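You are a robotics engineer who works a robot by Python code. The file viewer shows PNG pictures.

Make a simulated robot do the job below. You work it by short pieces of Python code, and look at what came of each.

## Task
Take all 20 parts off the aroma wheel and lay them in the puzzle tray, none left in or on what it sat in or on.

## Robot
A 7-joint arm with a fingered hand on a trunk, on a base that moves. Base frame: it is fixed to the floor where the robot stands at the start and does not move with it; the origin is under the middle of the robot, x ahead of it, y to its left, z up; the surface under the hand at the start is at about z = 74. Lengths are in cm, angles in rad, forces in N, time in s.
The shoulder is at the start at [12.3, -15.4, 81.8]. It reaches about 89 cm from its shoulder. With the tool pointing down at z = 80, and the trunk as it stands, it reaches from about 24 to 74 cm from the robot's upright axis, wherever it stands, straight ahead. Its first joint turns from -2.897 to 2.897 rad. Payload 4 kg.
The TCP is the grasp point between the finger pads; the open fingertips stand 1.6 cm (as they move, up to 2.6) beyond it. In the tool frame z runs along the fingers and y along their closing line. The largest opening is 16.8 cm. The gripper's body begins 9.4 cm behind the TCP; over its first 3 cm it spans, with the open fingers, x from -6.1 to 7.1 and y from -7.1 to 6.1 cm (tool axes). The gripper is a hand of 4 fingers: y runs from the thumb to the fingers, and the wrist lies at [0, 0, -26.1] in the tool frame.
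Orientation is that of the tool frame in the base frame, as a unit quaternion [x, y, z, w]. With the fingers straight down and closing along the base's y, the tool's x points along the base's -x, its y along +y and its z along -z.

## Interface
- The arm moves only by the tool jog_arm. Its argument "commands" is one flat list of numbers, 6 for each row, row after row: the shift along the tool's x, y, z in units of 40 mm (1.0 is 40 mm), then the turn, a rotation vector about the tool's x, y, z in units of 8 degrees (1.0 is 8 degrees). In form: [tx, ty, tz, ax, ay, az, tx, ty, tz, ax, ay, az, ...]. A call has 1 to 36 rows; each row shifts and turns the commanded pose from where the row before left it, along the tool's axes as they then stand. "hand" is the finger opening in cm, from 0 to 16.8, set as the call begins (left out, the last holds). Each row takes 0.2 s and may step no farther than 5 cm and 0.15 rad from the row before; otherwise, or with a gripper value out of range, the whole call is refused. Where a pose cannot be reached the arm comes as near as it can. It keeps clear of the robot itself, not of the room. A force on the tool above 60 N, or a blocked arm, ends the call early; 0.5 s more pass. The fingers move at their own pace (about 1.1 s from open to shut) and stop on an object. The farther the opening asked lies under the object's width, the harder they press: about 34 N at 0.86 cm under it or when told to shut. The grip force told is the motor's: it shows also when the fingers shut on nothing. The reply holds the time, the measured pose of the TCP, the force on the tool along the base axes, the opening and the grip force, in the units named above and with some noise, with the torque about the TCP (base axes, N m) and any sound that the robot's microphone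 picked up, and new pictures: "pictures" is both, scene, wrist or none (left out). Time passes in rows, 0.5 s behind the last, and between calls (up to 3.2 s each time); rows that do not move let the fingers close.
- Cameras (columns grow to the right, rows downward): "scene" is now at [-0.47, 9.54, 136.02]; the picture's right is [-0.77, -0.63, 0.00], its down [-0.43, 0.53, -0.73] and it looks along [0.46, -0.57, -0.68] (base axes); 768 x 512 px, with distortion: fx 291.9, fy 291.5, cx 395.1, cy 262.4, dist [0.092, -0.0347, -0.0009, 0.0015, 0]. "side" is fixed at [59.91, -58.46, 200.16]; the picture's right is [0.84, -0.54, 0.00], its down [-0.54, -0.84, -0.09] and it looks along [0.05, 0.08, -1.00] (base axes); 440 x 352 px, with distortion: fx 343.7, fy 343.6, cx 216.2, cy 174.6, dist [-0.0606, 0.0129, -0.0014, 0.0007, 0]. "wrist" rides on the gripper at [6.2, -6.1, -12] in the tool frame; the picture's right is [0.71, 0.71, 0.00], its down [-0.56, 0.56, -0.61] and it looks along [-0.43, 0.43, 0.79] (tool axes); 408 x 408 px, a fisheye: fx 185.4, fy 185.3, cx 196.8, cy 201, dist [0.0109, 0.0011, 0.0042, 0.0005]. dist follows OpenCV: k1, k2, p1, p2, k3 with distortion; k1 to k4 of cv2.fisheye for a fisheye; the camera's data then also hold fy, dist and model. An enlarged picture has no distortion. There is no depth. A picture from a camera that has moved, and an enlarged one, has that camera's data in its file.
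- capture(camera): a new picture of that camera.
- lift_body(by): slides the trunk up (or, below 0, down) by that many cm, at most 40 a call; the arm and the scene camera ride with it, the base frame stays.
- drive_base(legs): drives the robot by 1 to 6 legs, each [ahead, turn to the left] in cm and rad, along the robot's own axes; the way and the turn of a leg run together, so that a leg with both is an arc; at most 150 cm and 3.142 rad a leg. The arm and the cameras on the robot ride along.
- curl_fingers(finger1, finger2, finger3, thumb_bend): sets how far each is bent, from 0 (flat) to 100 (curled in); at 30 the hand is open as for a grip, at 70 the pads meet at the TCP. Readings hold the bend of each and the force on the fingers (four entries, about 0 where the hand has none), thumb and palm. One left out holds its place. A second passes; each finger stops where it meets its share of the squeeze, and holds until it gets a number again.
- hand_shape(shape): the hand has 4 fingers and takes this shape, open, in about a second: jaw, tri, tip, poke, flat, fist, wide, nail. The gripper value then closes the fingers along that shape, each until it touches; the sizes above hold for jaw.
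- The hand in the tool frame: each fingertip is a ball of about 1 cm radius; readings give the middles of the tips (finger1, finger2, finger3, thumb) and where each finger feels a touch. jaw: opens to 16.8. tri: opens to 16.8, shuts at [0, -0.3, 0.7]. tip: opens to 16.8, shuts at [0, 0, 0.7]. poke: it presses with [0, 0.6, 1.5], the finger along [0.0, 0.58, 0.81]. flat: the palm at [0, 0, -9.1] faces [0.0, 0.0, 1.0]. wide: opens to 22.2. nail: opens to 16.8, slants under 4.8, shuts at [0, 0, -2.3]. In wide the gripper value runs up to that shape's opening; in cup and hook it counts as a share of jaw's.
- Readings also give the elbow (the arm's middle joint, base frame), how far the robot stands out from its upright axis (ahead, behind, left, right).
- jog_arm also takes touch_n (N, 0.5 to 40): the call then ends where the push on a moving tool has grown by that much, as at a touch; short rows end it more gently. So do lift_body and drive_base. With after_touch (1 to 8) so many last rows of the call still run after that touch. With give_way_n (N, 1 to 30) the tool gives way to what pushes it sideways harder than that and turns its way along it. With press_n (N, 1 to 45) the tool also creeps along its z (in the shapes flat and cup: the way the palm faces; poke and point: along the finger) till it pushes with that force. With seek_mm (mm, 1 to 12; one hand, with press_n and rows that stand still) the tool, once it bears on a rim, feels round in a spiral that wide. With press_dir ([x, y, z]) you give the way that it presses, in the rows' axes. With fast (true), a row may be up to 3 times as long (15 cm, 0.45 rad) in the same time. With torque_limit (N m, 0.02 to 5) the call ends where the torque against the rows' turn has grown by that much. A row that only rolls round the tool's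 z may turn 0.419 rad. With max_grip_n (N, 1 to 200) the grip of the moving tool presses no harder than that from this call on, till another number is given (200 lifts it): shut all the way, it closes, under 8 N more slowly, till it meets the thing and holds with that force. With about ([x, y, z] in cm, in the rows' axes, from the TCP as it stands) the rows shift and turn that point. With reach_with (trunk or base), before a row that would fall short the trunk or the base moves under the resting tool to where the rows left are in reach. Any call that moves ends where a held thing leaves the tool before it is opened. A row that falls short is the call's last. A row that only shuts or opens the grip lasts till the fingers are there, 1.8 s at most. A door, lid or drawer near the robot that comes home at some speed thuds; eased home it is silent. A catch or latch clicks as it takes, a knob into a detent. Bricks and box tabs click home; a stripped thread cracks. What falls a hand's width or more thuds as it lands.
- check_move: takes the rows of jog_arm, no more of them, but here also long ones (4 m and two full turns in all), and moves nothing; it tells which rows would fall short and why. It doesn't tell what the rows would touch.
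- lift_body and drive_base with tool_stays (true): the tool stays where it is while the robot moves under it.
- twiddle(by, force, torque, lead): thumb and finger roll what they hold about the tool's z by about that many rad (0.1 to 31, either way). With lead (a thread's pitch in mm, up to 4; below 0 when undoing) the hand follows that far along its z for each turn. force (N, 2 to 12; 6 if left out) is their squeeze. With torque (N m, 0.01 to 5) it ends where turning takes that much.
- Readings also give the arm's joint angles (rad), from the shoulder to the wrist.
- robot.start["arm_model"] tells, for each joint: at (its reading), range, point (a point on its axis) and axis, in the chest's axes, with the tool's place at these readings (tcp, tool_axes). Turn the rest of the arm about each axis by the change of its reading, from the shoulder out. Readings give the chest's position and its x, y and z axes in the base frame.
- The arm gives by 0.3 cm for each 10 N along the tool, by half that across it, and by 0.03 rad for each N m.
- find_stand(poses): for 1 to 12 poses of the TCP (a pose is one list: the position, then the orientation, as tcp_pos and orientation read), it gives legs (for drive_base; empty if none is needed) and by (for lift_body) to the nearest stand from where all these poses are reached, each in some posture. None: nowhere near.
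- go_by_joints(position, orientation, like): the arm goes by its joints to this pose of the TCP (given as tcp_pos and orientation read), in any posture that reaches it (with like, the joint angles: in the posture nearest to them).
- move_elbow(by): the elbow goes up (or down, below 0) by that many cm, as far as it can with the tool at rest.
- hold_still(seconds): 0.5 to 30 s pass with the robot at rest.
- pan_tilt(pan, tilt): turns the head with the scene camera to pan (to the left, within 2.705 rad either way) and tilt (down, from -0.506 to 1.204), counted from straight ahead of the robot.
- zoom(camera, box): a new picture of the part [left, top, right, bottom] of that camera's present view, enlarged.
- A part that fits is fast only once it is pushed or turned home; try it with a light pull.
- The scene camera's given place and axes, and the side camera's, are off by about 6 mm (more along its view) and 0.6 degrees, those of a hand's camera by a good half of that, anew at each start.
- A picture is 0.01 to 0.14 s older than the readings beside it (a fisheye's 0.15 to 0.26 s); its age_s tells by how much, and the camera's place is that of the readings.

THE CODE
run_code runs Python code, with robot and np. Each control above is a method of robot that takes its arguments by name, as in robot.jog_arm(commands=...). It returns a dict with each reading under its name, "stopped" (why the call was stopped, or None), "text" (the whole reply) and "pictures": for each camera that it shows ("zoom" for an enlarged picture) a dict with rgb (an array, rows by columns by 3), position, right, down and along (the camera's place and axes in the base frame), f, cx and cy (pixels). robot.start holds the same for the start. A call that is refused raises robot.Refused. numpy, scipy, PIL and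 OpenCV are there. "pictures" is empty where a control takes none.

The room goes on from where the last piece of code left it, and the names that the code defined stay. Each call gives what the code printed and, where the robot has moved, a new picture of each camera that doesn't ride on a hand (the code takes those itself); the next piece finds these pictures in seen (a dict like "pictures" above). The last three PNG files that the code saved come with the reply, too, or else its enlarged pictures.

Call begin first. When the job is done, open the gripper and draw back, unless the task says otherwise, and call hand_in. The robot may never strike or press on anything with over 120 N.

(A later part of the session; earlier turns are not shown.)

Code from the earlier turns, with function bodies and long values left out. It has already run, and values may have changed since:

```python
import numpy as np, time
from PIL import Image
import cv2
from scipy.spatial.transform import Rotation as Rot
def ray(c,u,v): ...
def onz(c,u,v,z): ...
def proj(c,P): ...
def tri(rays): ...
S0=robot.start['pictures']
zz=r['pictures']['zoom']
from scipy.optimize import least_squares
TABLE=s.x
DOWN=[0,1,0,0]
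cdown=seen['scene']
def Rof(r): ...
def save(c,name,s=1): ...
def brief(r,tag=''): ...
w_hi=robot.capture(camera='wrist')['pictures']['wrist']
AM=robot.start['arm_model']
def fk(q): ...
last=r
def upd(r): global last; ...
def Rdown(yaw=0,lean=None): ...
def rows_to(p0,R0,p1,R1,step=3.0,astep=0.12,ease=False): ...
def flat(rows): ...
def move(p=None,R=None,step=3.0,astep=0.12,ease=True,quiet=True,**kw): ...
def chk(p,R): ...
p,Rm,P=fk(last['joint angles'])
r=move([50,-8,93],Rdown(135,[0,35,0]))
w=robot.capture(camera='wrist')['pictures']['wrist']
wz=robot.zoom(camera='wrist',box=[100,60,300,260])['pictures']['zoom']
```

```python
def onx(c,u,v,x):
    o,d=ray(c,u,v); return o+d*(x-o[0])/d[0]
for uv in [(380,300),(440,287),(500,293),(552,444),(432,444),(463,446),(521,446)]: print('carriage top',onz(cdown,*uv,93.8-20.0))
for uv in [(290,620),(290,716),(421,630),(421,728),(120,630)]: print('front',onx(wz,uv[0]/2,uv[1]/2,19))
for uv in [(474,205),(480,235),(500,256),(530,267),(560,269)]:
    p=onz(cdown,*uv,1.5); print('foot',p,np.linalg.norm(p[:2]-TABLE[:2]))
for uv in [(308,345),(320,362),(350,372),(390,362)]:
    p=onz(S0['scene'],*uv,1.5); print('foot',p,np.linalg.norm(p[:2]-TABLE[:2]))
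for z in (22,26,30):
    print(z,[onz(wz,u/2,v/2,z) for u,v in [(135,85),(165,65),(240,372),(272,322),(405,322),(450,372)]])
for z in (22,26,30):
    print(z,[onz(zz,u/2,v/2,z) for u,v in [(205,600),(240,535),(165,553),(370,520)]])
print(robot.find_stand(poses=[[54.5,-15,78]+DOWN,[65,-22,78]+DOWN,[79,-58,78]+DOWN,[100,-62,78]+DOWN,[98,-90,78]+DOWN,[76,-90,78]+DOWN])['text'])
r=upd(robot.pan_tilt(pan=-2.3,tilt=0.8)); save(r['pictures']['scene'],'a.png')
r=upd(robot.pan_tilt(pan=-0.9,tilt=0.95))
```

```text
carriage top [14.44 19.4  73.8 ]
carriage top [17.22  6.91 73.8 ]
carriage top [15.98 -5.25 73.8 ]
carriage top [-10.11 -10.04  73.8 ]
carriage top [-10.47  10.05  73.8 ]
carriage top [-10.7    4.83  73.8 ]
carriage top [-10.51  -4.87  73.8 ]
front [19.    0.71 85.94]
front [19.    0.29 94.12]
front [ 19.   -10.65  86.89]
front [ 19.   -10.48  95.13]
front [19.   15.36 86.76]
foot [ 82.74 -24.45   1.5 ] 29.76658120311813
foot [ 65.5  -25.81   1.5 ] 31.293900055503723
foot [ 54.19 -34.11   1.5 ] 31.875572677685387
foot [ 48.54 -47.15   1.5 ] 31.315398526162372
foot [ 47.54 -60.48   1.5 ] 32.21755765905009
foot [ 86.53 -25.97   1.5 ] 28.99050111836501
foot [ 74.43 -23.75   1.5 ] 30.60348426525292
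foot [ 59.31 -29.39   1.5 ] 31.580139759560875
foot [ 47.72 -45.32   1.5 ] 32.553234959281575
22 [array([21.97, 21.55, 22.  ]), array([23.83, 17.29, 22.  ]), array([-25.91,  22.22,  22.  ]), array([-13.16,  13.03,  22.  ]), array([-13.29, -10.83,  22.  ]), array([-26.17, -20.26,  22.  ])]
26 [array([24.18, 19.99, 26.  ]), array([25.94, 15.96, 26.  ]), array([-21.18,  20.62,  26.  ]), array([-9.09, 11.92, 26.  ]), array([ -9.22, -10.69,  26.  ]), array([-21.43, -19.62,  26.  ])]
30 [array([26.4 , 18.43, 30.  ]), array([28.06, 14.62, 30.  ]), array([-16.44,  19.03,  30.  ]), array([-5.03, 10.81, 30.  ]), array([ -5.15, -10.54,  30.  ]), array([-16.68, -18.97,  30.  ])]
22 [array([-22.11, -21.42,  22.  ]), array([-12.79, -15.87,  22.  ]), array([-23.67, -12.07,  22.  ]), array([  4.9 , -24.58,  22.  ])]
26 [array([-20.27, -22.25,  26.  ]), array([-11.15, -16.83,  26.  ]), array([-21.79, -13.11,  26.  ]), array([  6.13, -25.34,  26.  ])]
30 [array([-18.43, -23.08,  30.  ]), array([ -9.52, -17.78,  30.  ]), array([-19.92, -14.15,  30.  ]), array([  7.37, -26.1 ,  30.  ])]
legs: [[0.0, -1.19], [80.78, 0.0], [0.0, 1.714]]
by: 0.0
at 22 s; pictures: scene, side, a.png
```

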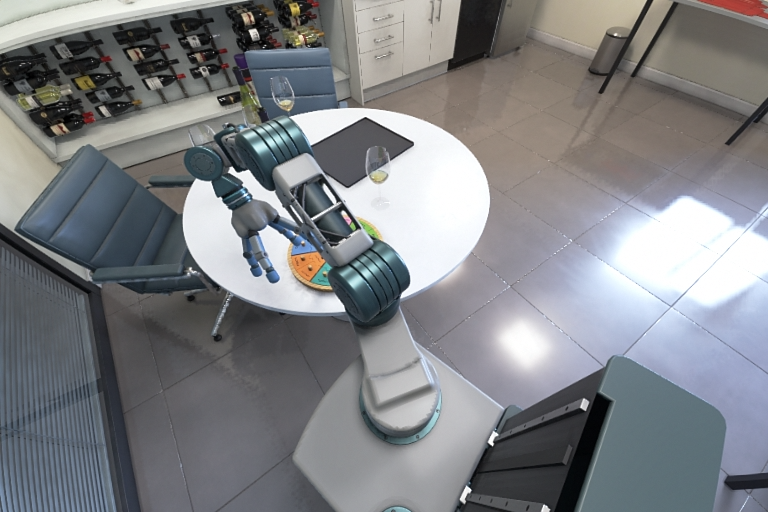

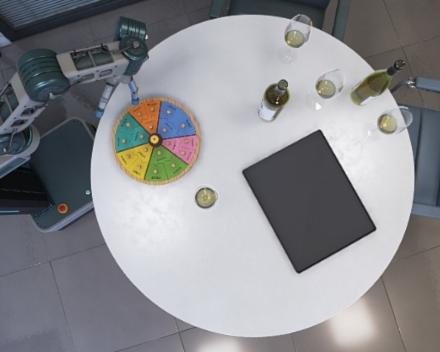

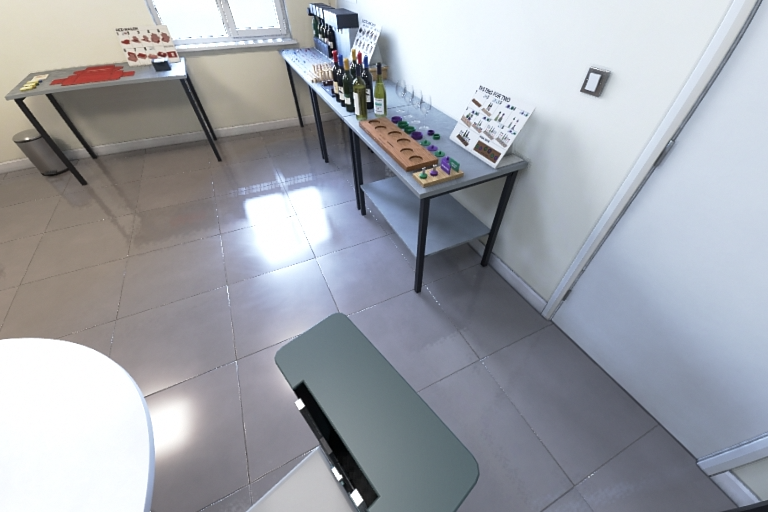

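```python
for uv in [(303,423),(205,395),(205,360),(350,60),(445,183),(387,162)]: print(onz(cdown,*uv,0))
cback=dict(r['pictures']['scene'])
rb=upd(robot.pan_tilt(pan=-2.3,tilt=0.8))['pictures']['scene']
for uv in [(418,290),(484,265),(364,213),(548,318)]: print('back',onz(rb,*uv,0))
r=upd(robot.pan_tilt(pan=-0.3,tilt=0.9))
r=move([48,-8,105],Rdown(90)); brief(r)
r=move([42,0,115],Rdown(45)); brief(r); print(r['joint angles'],r['elbow'],r['stands out'])
```

```text
[-16.24  52.51   0.  ]
[-5.64 92.62  0.  ]
[ 7.6  95.95  0.  ]
[189.98  45.07   0.  ]
[ 97.54 -10.65   0.  ]
[111.54  20.79   0.  ]
back [-106.85  -72.84    0.  ]
back [-159.36  -57.42    0.  ]
back [-133.09 -166.78    0.  ]
back [-150.75   -4.55    0.  ]
 t 29.2 p [48.04, -7.94, 104.98] q [-0.707, 0.708, 0.002, 0.001] F [0.0, -0.2, -0.7] gap 16.78 grip 0.1 stop None
   !! joints allow a turn about the tool's z of: [6.283, -1.222]
 t 31.6 p [41.82, 0.17, 115.06] q [-0.381, 0.925, -0.002, -0.001] F [0.3, 0.2, 0.2] gap 16.78 grip 0.1 stop None
   !! joints allow a turn about the tool's z of: [5.061, -1.222]
[0.949, -1.398, -0.096, 1.625, -0.112, 1.614, -1.794] [16.58, -13.09, 136.08] [50.1, 25.5, 26.7, 26.7]
at 32 s; pictures: scene, side
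```

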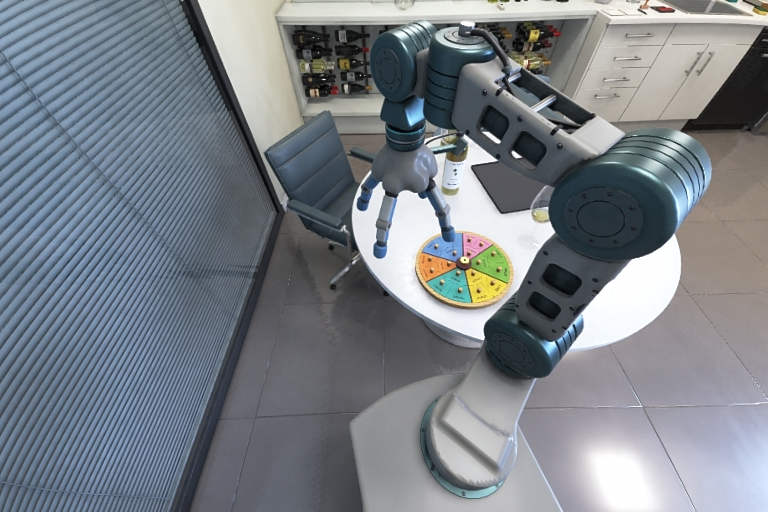

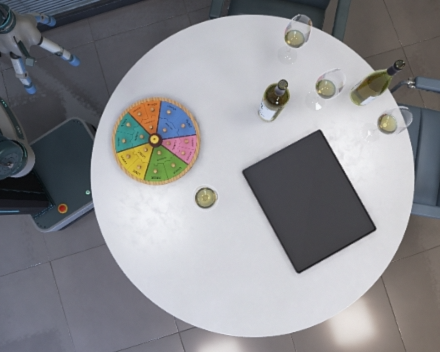

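```python
r=upd(robot.drive_base(legs=[[0,np.radians(-95.3)],[86.4,0],[0,np.radians(115.3)]])); brief(r); print(r['robot x, y, heading'])
```

```text
t 44.9 p [30.71, -72.11, 114.88] q [-0.523, 0.852, -0.002, -0.001] F [0.4, 0.1, -0.4] gap 16.78 grip 0.2 stop None
[-8.91, -85.62, 0.315]
at 45 s; pictures: scene, side
```

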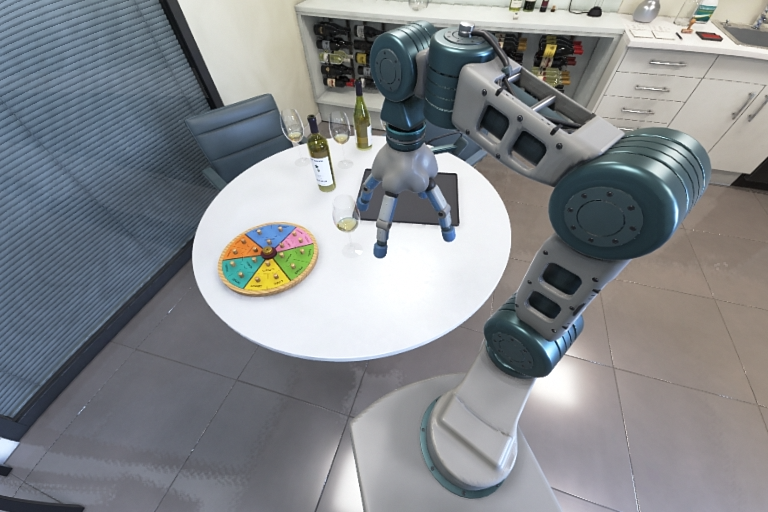

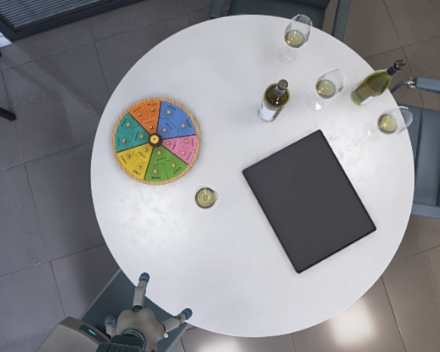

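```python
c=seen['scene']; print('hub seen',onz(c,268,251,78), 'tray corners',onz(c,459,224,75.5),onz(c,457,173,75.5))
print('table edge',[round(np.linalg.norm(onz(c,*uv,74)[:2]-TABLE[:2]),1) for uv in [(192,250),(330,359),(511,240)]])
x,y,h=last['robot x, y, heading']
hd=np.arctan2(TABLE[1]-y,TABLE[0]-x); D=np.hypot(TABLE[1]-y,TABLE[0]-x); print(hd,D)
r=upd(robot.drive_base(legs=[[0,hd-h],[D-66,0]],touch_n=10)); brief(r); print(r['robot x, y, heading'])
x,y,h=last['robot x, y, heading'];print(np.hypot(TABLE[1]-y,TABLE[0]-x))
```

```text
hub seen [ 52.9  -26.98  78.  ] tray corners [ 69.82 -94.6   75.5 ] [102.34 -97.37  75.5 ]
table edge [np.float64(60.0), np.float64(61.8), np.float64(61.2)]
0.3449796413126259 93.52109341760149
 t 51.3 p [56.09, -61.76, 114.92] q [-0.536, 0.844, -0.003, -0.001] F [0.6, 0.4, 0.0] gap 16.78 grip 0.0 stop None
[16.16, -75.77, 0.347]
66.60181454421783
at 51 s; pictures: scene, side
```

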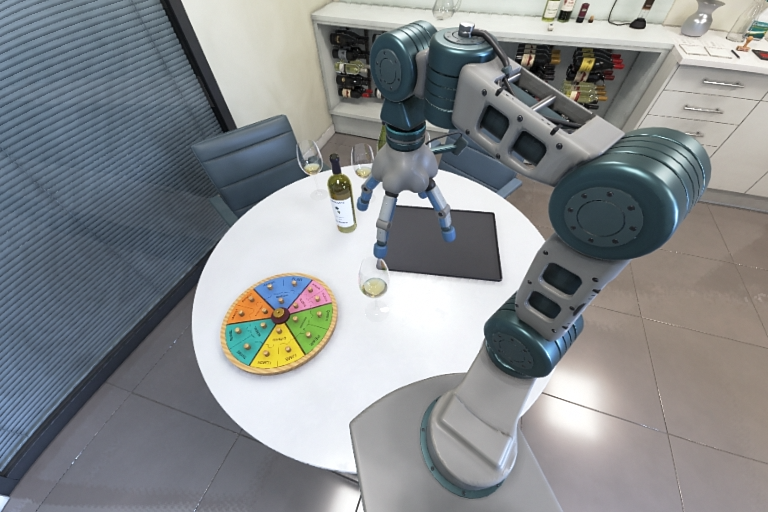

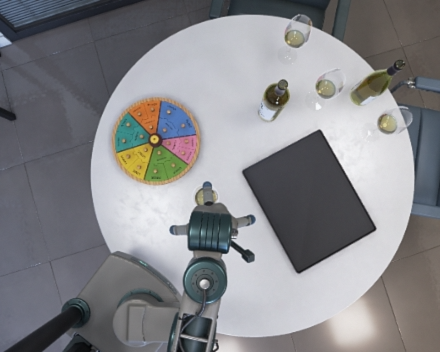

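```python
r=upd(robot.drive_base(legs=[[4.8,0]],touch_n=10)); brief(r); print(r['robot x, y, heading'])
x,y,h=last['robot x, y, heading'];print(np.hypot(TABLE[1]-y,TABLE[0]-x))
r=upd(robot.pan_tilt(pan=0.45,tilt=1.0))
save(robot.zoom(camera='scene',box=[300,150,560,330])['pictures']['zoom'],'a.png')
print(chk([50,-32,108],Rdown(65)))
for p in [[54,-15,78],[64,-20,78],[54.5,-26,80],[79,-58,78],[90,-60,78],[90,-90,78],[76,-90,78],[96,-75,78]]:
    print(p,robot.find_stand(poses=[p+DOWN])['text'].replace('\n',' '))
```

```text
t 52.9 p [60.27, -60.2, 115.04] q [-0.536, 0.844, -0.002, -0.001] F [-0.1, 0.2, 0.6] gap 16.78 grip 0.0 stop None
[20.92, -74.24, 0.347]
61.60328412029935
every row is in reach
fingertips at the last pose, as now bent (base frame): [[46.1, -40.5, 107.3], [41.6, -28.1, 107.2], [54.0, -23.5, 107.3], [58.5, -35.9, 107.2]]
[54, -15, 78] legs: [[0.0, -1.571], [-22.5, 0.0], [0.0, 1.571]] by: 0.0
[64, -20, 78] legs: [[0.0, 1.107], [16.77, 0.0], [0.0, -1.107]] by: 0.0
[54.5, -26, 80] legs: [[0.0, 0.785], [10.61, 0.0], [0.0, -0.785]] by: 0.0
[79, -58, 78] legs: [] by: 0.0
[90, -60, 78] legs: [[7.5, 0.0]] by: 0.0
[90, -90, 78] legs: [] by: 0.0
[76, -90, 78] legs: [] by: 0.0
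[96, -75, 78] legs: [[7.5, 0.0]] by: 0.0
at 54 s; pictures: scene, side, a.png
```

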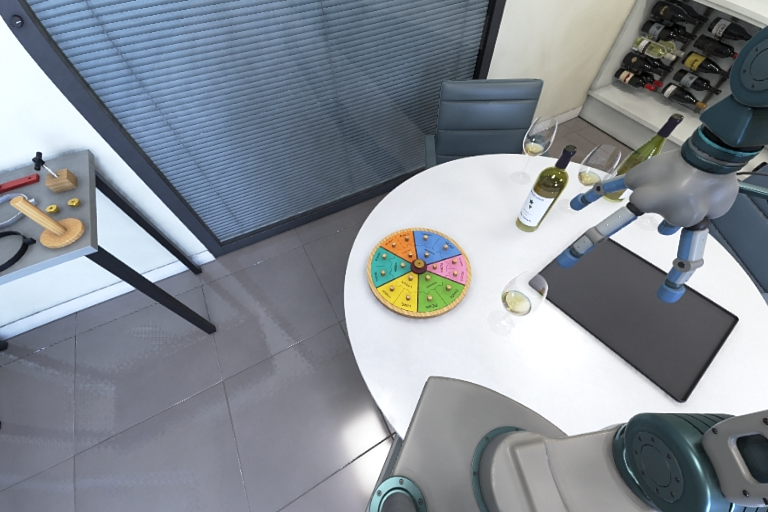

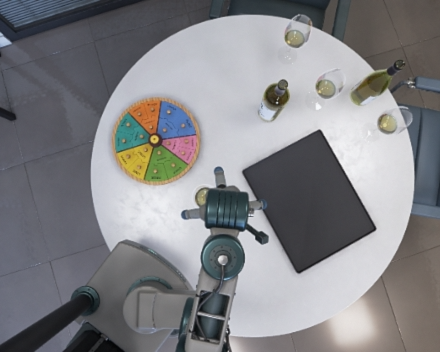

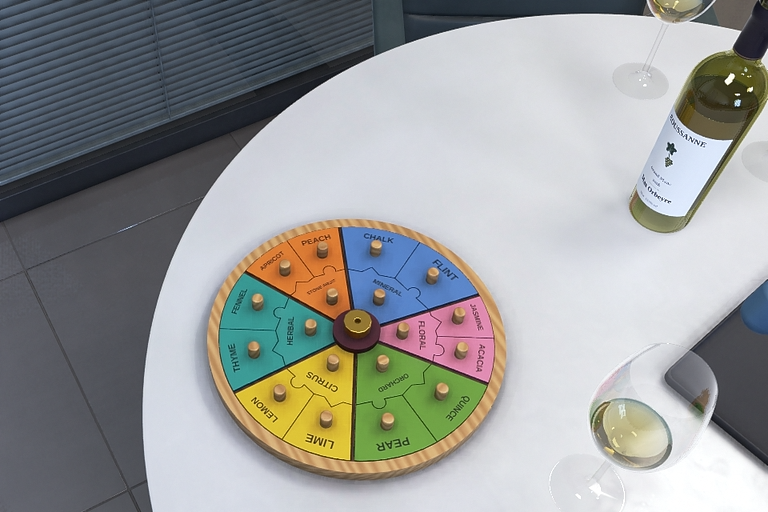

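```python
def J1():
    x,y,h=last['robot x, y, heading']; return np.array([x+6*np.cos(h),y+6*np.sin(h)])
def bearing(p):
    d=np.array(p[:2])-J1(); return np.degrees(np.arctan2(d[1],d[0]))
print(last['joint angles'])
for p in [[54,-15,78],[64,-20,78],[54.5,-26,80],[79,-58,78],[90,-60,78],[90,-90,78],[96,-75,78]]:
    out=[]
    for dy in (0,45,90,135,180):
        t=robot.find_stand(poses=[p+list(Rdown(bearing(p)+dy).as_quat())]); out.append(t['legs']==[])
    print(p,round(np.linalg.norm(p[:2]-J1()),1),round(bearing(p)),out)
for yaw in (60,100,140,180):
    rows=rows_to(last['tcp_pos'],Rof(last),[54,-20,108],Rdown(yaw),8,0.3)+rows_to([54,-20,108],Rdown(yaw),[54,-15,78],Rdown(yaw),5)
    print(yaw,len(rows),robot.check_move(commands=flat(rows))['text'])
```

```text
[0.948, -1.396, -0.096, 1.627, -0.11, 1.613, -1.798]
[54, -15, 78] 63.5 64 [False, False, False, False, False]
[64, -20, 78] 64.3 54 [False, False, False, False, False]
[54.5, -26, 80] 54.0 59 [False, False, False, False, False]
[79, -58, 78] 54.3 15 [True, True, True, True, True]
[90, -60, 78] 64.6 11 [False, False, False, False, False]
[90, -90, 78] 65.9 -16 [True, True, True, True, True]
[96, -75, 78] 69.5 -2 [False, False, False, False, False]
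60 13 every row is in reach
fingertips at the last pose, as now bent (base frame): [[49.4, -23.1, 77.3], [46.0, -10.4, 77.1], [58.8, -6.9, 77.3], [62.1, -19.7, 77.2]]
100 13 every row is in reach
fingertips at the last pose, as now bent (base frame): [[55.7, -24.3, 77.3], [44.9, -16.7, 77.1], [52.4, -5.8, 77.2], [63.2, -13.5, 77.2]]
140 13 every row is in reach
fingertips at the last pose, as now bent (base frame): [[61.3, -21.0, 77.3], [48.1, -22.1, 77.1], [46.9, -9.0, 77.2], [60.1, -7.9, 77.2]]
180 14 would fall short: row 14 (row 14: joint 4, 7 at its end (1 is at the shoulder); short by 3.4 cm and 0.017 rad; another posture of the arm reaches the last pose; with reach_with the robot looks for a place from which the rows are in reach)
fingertips at the last pose, as now bent (base frame): [[63.5, -15.1, 77.2], [54.1, -24.4, 77.1], [44.7, -15.1, 77.2], [54.1, -5.8, 77.1]]
at 54 s; pictures: scene, side
```

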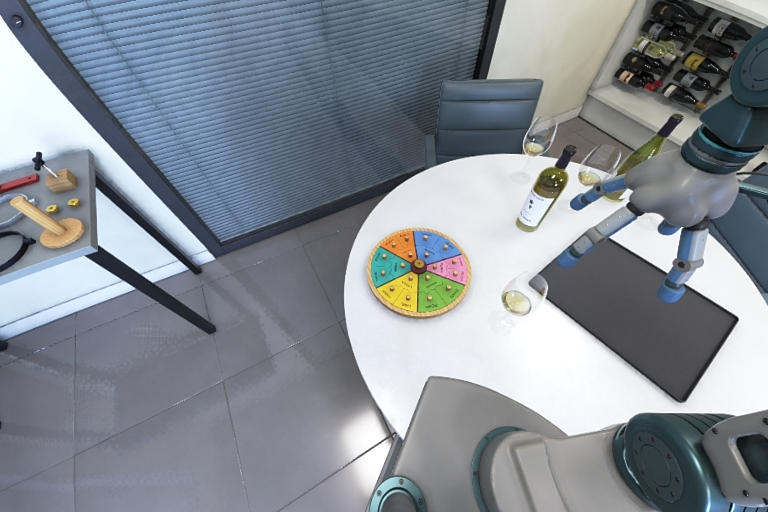

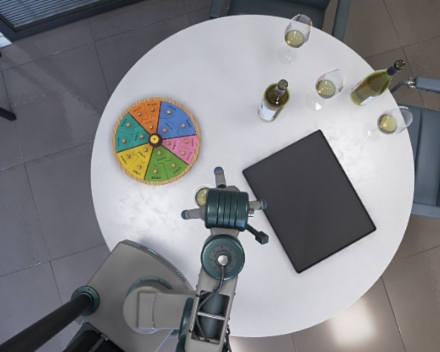

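```python
def shot(box=None):
    r=robot.zoom(camera='wrist',box=box) if box is not None else robot.capture(camera='wrist')
    c=dict(r['pictures']['zoom' if box is not None else 'wrist'])
    c['tcp']=np.array(last['tcp_pos']); c['q']=np.array(last['orientation']); c['j']=np.array(last['joint angles'])
    return c
def still(s=0.5): return upd(robot.hold_still(seconds=s))
def brief(r,tag=''):
    print(tag,'t',r['clock'],'p',r['tcp_pos'],'q',r['orientation'],'F',r['contact_force'],'gap',r['finger_gap'],'grip',r['grip_force'],'stop',r['stopped'])
    std=('clock','tcp_pos','orientation','contact_force','wrist_torque','finger_gap','grip_force','shape','bend','finger forces','fingertips','joint angles','elbow','trunk travel','robot x','stands out','chest','head pan','joints allow')
    for l in r['text'].split('\n'):
        if l and not l.startswith(std): print('   !!',l)
t0=time.time()
r=move([52,-28,110],Rdown(65)); brief(r); print(r['joint angles'],r['elbow'])
CAL=[]
r=move([53.5,-26,88],Rdown(60)); r=still(); brief(r); print(r['joint angles'],r['elbow'])
c=shot([100,20,300,220]); CAL.append(c); save(c,'a.png',2)
c=shot(); save(c,'b.png',2)
print(time.time()-t0)
```

```text
t 57.9 p [52.05, -27.86, 109.8] q [-0.535, 0.845, 0.0, 0.002] F [0.3, 0.1, -0.9] gap 16.78 grip 0.1 stop None
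[0.265, -1.281, 0.487, 1.049, -0.019, 1.604, -1.319] [46.29, -55.75, 131.44]
 t 61.0 p [53.64, -26.12, 88.03] q [-0.504, 0.864, -0.002, -0.001] F [0.3, 0.8, -0.3] gap 16.78 grip 0.0 stop None
   !! mean force: [-0.22, 0.07, 0.04]
[0.346, -1.349, 0.784, 1.335, 0.0, 1.026, -1.279] [47.74, -51.75, 125.87]
7.0354743003845215
at 61 s; pictures: scene, side, a.png, b.png
```

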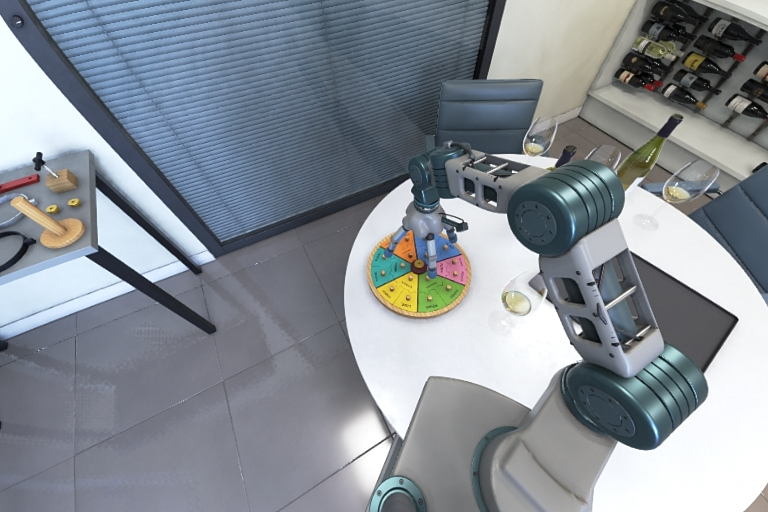

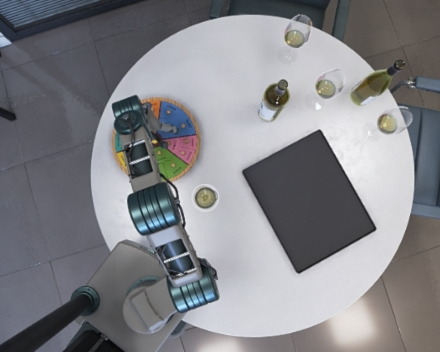

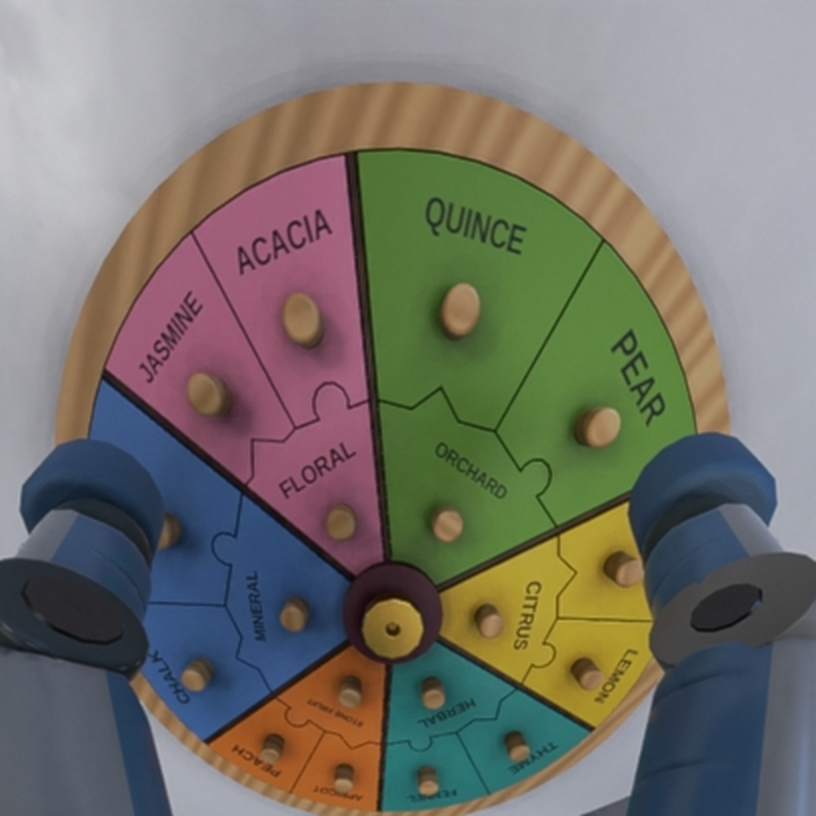

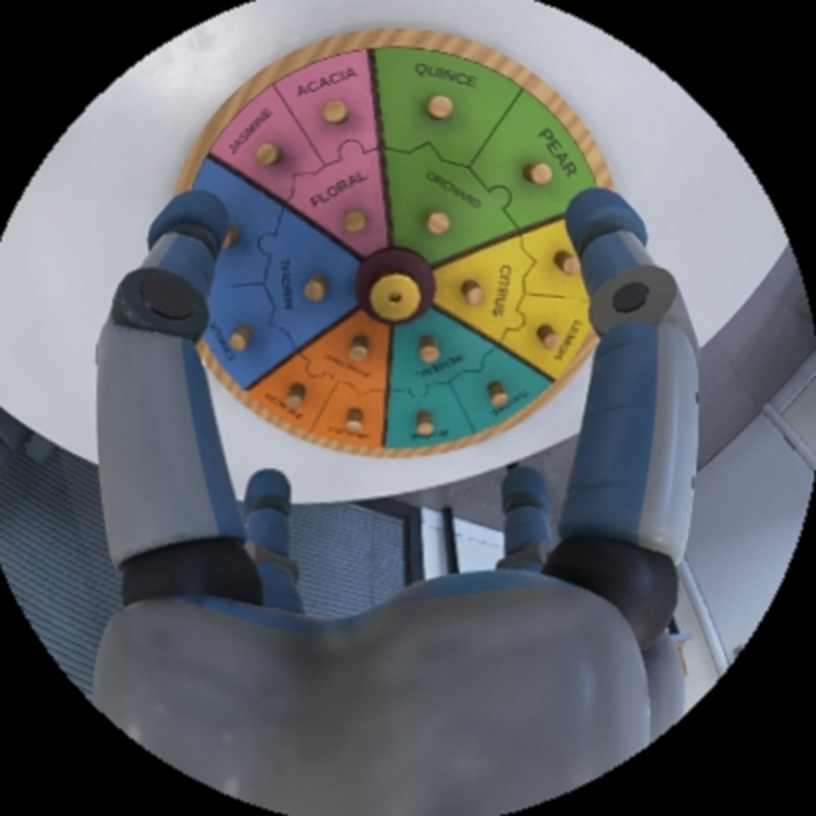

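```python
t0=time.time()
for p,yaw in [([53.5,-26,88],120),([53.5,-26,96],90),([55,-24,96],30),([53.5,-26,88],0),([53.5,-26,88],-60),([53,-27,96],-90),([53.5,-26,88],-120),([53.5,-26,88],-170),([53.5,-26,84],-90),([53.5,-26,84],-20),([53.5,-26,84],50)]:
    r=move(p,Rdown(yaw)); r=still(); 
    c=shot([100,20,300,220]); CAL.append(c)
    print(yaw,r['tcp_pos'],r['orientation'],r['joint angles'],r['chest position'],c['position'])
def ortho(c,z,x0,x1,y0,y1,res=0.05):
    xs=np.arange(x0,x1,res); ys=np.arange(y1,y0,-res)
    X,Y=np.meshgrid(xs,ys); P=np.stack([X.ravel(),Y.ravel(),np.full(X.size,z)],1)
    if 'dist' in c: uv=proj(c,P)
    else:
        Q=P-c['position']; d=np.maximum(Q@c['along'],1e-3); uv=np.stack([Q@c['right']/d*c['f']+c['cx'],Q@c['down']/d*c['f']+c['cy']],1)
    uv=uv.reshape(X.shape+(2,)).astype(np.float32)
    return cv2.remap(c['rgb'],uv[...,0],uv[...,1],cv2.INTER_CUBIC)
ims=[ortho(c,76,35,72,-44,-7,0.1) for c in CAL]
Image.fromarray(np.vstack([np.hstack(ims[i:i+4]) for i in (0,4,8)])).save('a.png')
print(time.time()-t0)
```

```text
120 [53.33, -26.01, 88.05] [0.865, -0.502, -0.001, 0.0] [0.342, -1.346, 0.778, 1.342, -0.007, 1.019, -2.304] [20.86, -74.25, 109.92] [ 61.9  -28.48 100.15]
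90 [53.43, -25.92, 96.01] [0.709, -0.706, -0.002, -0.002] [0.312, -1.312, 0.648, 1.278, -0.009, 1.213, -1.792] [20.86, -74.25, 109.87] [ 59.85 -32.21 108.09]
30 [55.15, -24.08, 96.02] [-0.256, 0.967, -0.002, -0.002] [0.201, -1.168, 0.675, 1.22, -0.002, 1.25, -0.775] [20.84, -74.23, 109.59] [ 52.85 -32.55 108.12]
0 [53.41, -26.03, 87.93] [-0.001, 1.0, 0.0, 0.001] [0.271, -1.269, 0.735, 1.417, -0.002, 0.991, -0.23] [20.84, -74.23, 109.59] [ 47.42 -32.23 100.04]
-60 [53.74, -26.02, 88.11] [0.501, 0.866, 0.0, -0.002] [0.288, -1.281, 0.747, 1.398, -0.009, 0.995, 0.826] [20.82, -74.37, 109.94] [ 45.37 -23.81 100.19]
-90 [52.74, -26.88, 95.92] [0.706, 0.708, 0.002, -0.001] [0.257, -1.265, 0.565, 1.415, 0.009, 1.155, 1.346] [20.82, -74.37, 109.94] [ 46.68 -20.82 108.01]
-120 [53.54, -26.25, 88.16] [0.866, 0.499, 0.0, 0.004] [0.236, -1.232, 0.709, 1.45, 0.009, 0.988, 1.859] [20.9, -74.28, 109.45] [ 51.38 -17.81 100.09]
-170 [53.47, -25.99, 87.85] [0.996, 0.087, 0.001, 0.0] [0.18, -1.168, 0.688, 1.497, -0.002, 0.956, 2.73] [20.9, -74.28, 109.45] [ 58.59 -18.85  99.89]
-90 [53.5, -25.9, 84.09] [0.707, 0.707, -0.002, -0.001] [0.241, -1.234, 0.796, 1.445, -0.005, 0.902, 1.342] [20.96, -74.32, 109.28] [ 47.5  -19.79  96.09]
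-20 [53.56, -26.06, 83.92] [0.177, 0.984, 0.002, 0.001] [0.257, -1.251, 0.798, 1.447, 0.0, 0.894, 0.124] [20.96, -74.32, 109.28] [ 45.7  -29.81  95.99]
50 [53.41, -25.9, 84.01] [-0.425, 0.905, 0.001, -0.004] [0.271, -1.265, 0.803, 1.419, -0.01, 0.922, -1.098] [20.89, -74.16, 109.14] [ 54.38 -34.7   96.12]
32.345170736312866
at 95 s; pictures: scene, side, a.png
```

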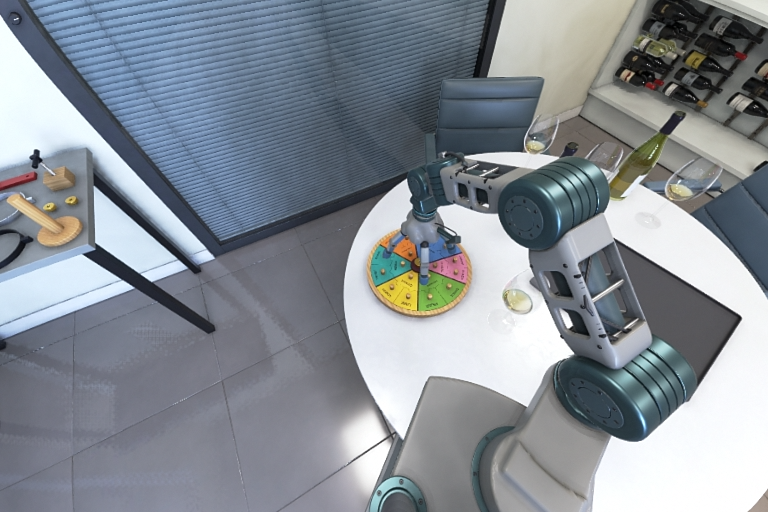

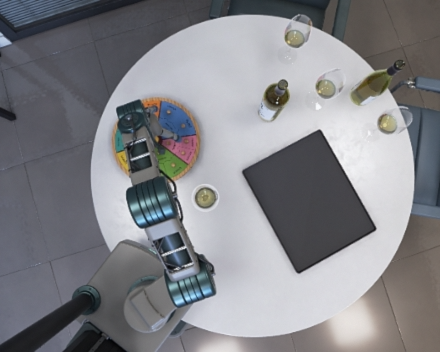

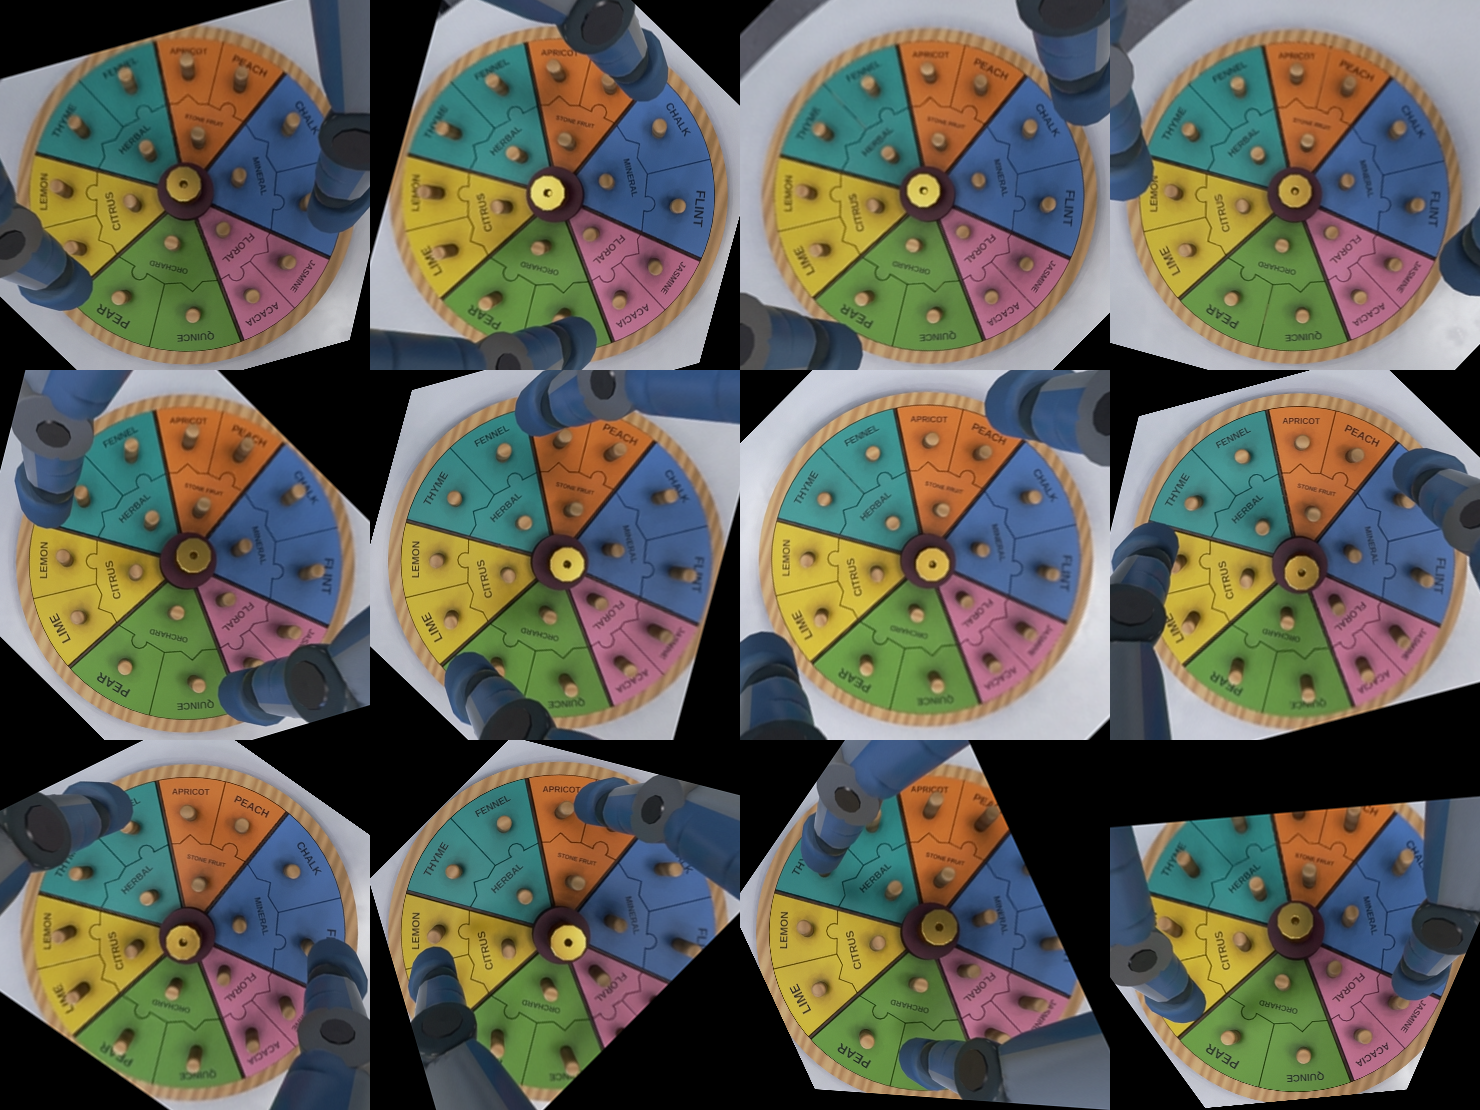

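```python
from scipy.ndimage import gaussian_filter
X0,X1,Y0,Y1,RES=35,72,-44,-7,0.05
def hp(im):
    g=np.log(im.astype(np.float32).max(2)+10); h=gaussian_filter(g,1.0)-gaussian_filter(g,4)
    return np.clip(h,-0.2,0.2).astype(np.float32)
def px2xy(u,v): return np.array([X0+u*RES,Y1-v*RES])
CORR=np.zeros(6)
def fix(c,x=None):
    x=CORR if x is None else x
    d=dict(c); A=np.stack([c['right'],c['down'],c['along']],1)
    U,_,Vt=np.linalg.svd(A); A=U@Vt
    A2=A@Rot.from_rotvec(x[3:6]).as_matrix()
    d['position']=np.array(c['position'])+A@x[:3]; d['right'],d['down'],d['along']=A2.T
    return d
def pj(c,P):
    Q=np.atleast_2d(P)-c['position']; d=Q@c['along']; return np.stack([Q@c['right']/d*c['f']+c['cx'],Q@c['down']/d*c['f']+c['cy']],1)
PEG0={'apricot':(186,72),'peach':(239,85),'stone':(197,141),'chalk':(289,128),'flint':(307,205),'mineral':(237,181),'floral':(221,233),'jasmine':(283,264),'acacia':(250,297),'quince':(192,316),'pear':(121,298),'orchard':(172,245),'lime':(77,248),'lemon':(66,190),'citrus':(134,205),'thyme':(80,130),'fennel':(128,85),'herbal':(149,154)}
PEG0={k:np.array([35+u*.1,-7-v*.1]) for k,(u,v) in PEG0.items()}
def match(z0,refs=(3,6,2),sr=18):
    F=[fix(c) for c in CAL]; H=[hp(ortho(c,z0,X0,X1,Y0,Y1,RES)) for c in F]
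    feats=[];obs=[];hw=20
    for ri in refs:
        pts=cv2.goodFeaturesToTrack(H[ri],400,0.05,22,blockSize=15)[:,0].astype(int)
        for u,v in pts:
            xy=px2xy(u,v); rr=np.linalg.norm(xy-[53.5,-26.2])
            if rr>14.6 or rr<4.5 or min(np.linalg.norm(xy-p) for p in PEG0.values())<2.0: continue
            T=H[ri][v-hw:v+hw+1,u-hw:u+hw+1]; o=[]
            for i,h in enumerate(H):
                W=h[v-hw-sr:v+hw+sr+1,u-hw-sr:u+hw+sr+1]
                m=cv2.matchTemplate(W,T,cv2.TM_CCOEFF_NORMED); _,mx,_,(a,b)=cv2.minMaxLoc(m)
                if mx>0.75 and 0<a<2*sr and 0<b<2*sr:
                    da=0.5*(m[b,a-1]-m[b,a+1])/(m[b,a-1]-2*mx+m[b,a+1]); db=0.5*(m[b-1,a]-m[b+1,a])/(m[b-1,a]-2*mx+m[b+1,a])
                    P=np.r_[px2xy(u+a-sr+da,v+b-sr+db),z0]; o.append((i,pj(F[i],P)[0]))
            if len(o)>=5:
                for i,uv in o: obs.append((len(feats),i,*uv))
                feats.append(xy)
    return np.array(feats),np.array(obs)
def backproj(c,uv,z):
    d=np.outer((uv[:,0]-c['cx'])/c['f'],c['right'])+np.outer((uv[:,1]-c['cy'])/c['f'],c['down'])+c['along']
    return c['position'][:2]+d[:,:2]*((z-c['position'][2])/d[:,2])[:,None]
def resid(x,obs,nf,ret=False):
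    fi=obs[:,0].astype(int); vi=obs[:,1].astype(int); P=np.zeros((len(obs),2))
    for i,c in enumerate(CAL):
        m=vi==i; P[m]=backproj(fix(c,x[:6]),obs[m,2:],x[6])
    M=np.stack([np.bincount(fi,P[:,k],nf) for k in (0,1)],1)/np.bincount(fi,minlength=nf)[:,None]
    e=P-M[fi]
    if ret: return e,vi
    return np.r_[e.ravel(),x[:3]*0.1,x[3:6]*5]
Z0=76.0
for it in range(2):
    feats,obs=match(Z0); s=least_squares(resid,np.r_[CORR,Z0],args=(obs,len(feats)),loss='soft_l1',f_scale=0.03)
    CORR=s.x[:6];Z0=s.x[6]; e,vi=resid(s.x,obs,len(feats),True)
    print(len(feats),len(obs),CORR[:3],np.degrees(CORR[3:]),Z0,'rms',np.sqrt((e**2).sum(1).mean()),np.median(np.linalg.norm(e,axis=1)))
print([np.round(np.median(e[vi==i],0),3).tolist() for i in range(len(CAL))])
O=np.array([ortho(fix(c),Z0,X0,X1,Y0,Y1,RES) for c in CAL]); WHEEL=np.median(O[[0,1,2,3,4,5,6,7,8]],0).astype(np.uint8); Image.fromarray(WHEEL).resize((1110,1110)).save('a.png')
```

```text
197 2107 [-0.2   0.65 -0.39] [-0.54  0.32 -0.38] 77.98838615258431 rms 0.06807477474391103 0.04866594871110837
154 1719 [-0.21  0.59 -0.34] [-0.57  0.35 -0.43] 77.89429342943204 rms 0.05759526184151227 0.049163960445378845
[[0.01, 0.042], [-0.028, -0.054], [0.038, 0.058], [-0.028, -0.005], [0.004, 0.018], [0.024, 0.036], [-0.044, 0.032], [0.021, -0.034], [-0.017, 0.013], [0.013, 0.005], [-0.016, -0.082], [0.036, -0.041]]
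at 95 s; pictures: a.png
```

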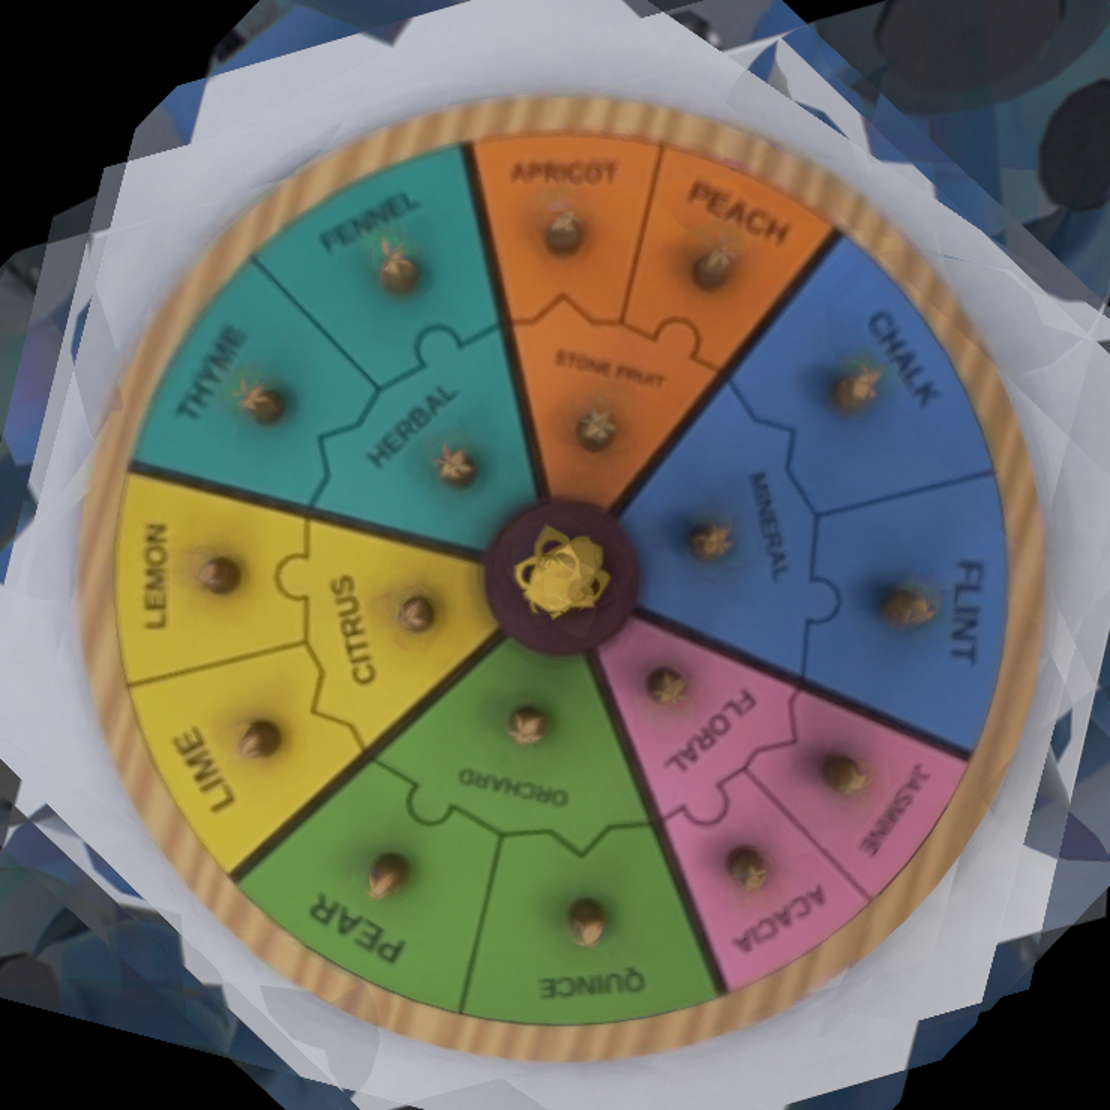

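```python
c=CAL[0]; A=np.stack([c['right'],c['down'],c['along']],1); UPC=A.T@np.array([0,0,1.]); dz=CORR[:3]@UPC
CORR[:3]-=dz*UPC; Z0-=dz; print(CORR,Z0,dz)
# plane sweep on hub and pegs
def sweep(xy,zs,hw,views,res=0.04):
    out=[]
    for z in zs:
        I=np.array([ortho(fix(CAL[i]),z,xy[0]-hw,xy[0]+hw,xy[1]-hw,xy[1]+hw,res) for i in views]); out.append(np.median(I,0).astype(np.uint8))
    return out
HUB=np.array([35+562/30,-7-577/30]); print(HUB)
V=[0,1,4,5,7,8,9,10,11]
zs=Z0+np.array([0.4,0.8,1.2,1.6,2.0,2.4,2.8,3.2])
a=sweep(HUB,zs,3.6,V)
b=sweep(np.array([35+527/30,-7-724/30]),zs,1.8,V,0.02)
n=min(a[0].shape[0],b[0].shape[0])
Image.fromarray(np.vstack([np.hstack([x[:180,:180] for x in a]),np.hstack([x[:180,:180] for x in b])])).save('a.png')
r=move([57.5,-31,84],Rdown(90)); r=still(); c=shot([160,130,260,230]); save(c,'b.png',2); SIDEV=c
```

```text
[-0.21  0.21  0.16 -0.01  0.01 -0.01] 77.26286173179562 0.6314316976364137
[ 53.73 -26.23]
at 97 s; pictures: scene, side, a.png, b.png
```

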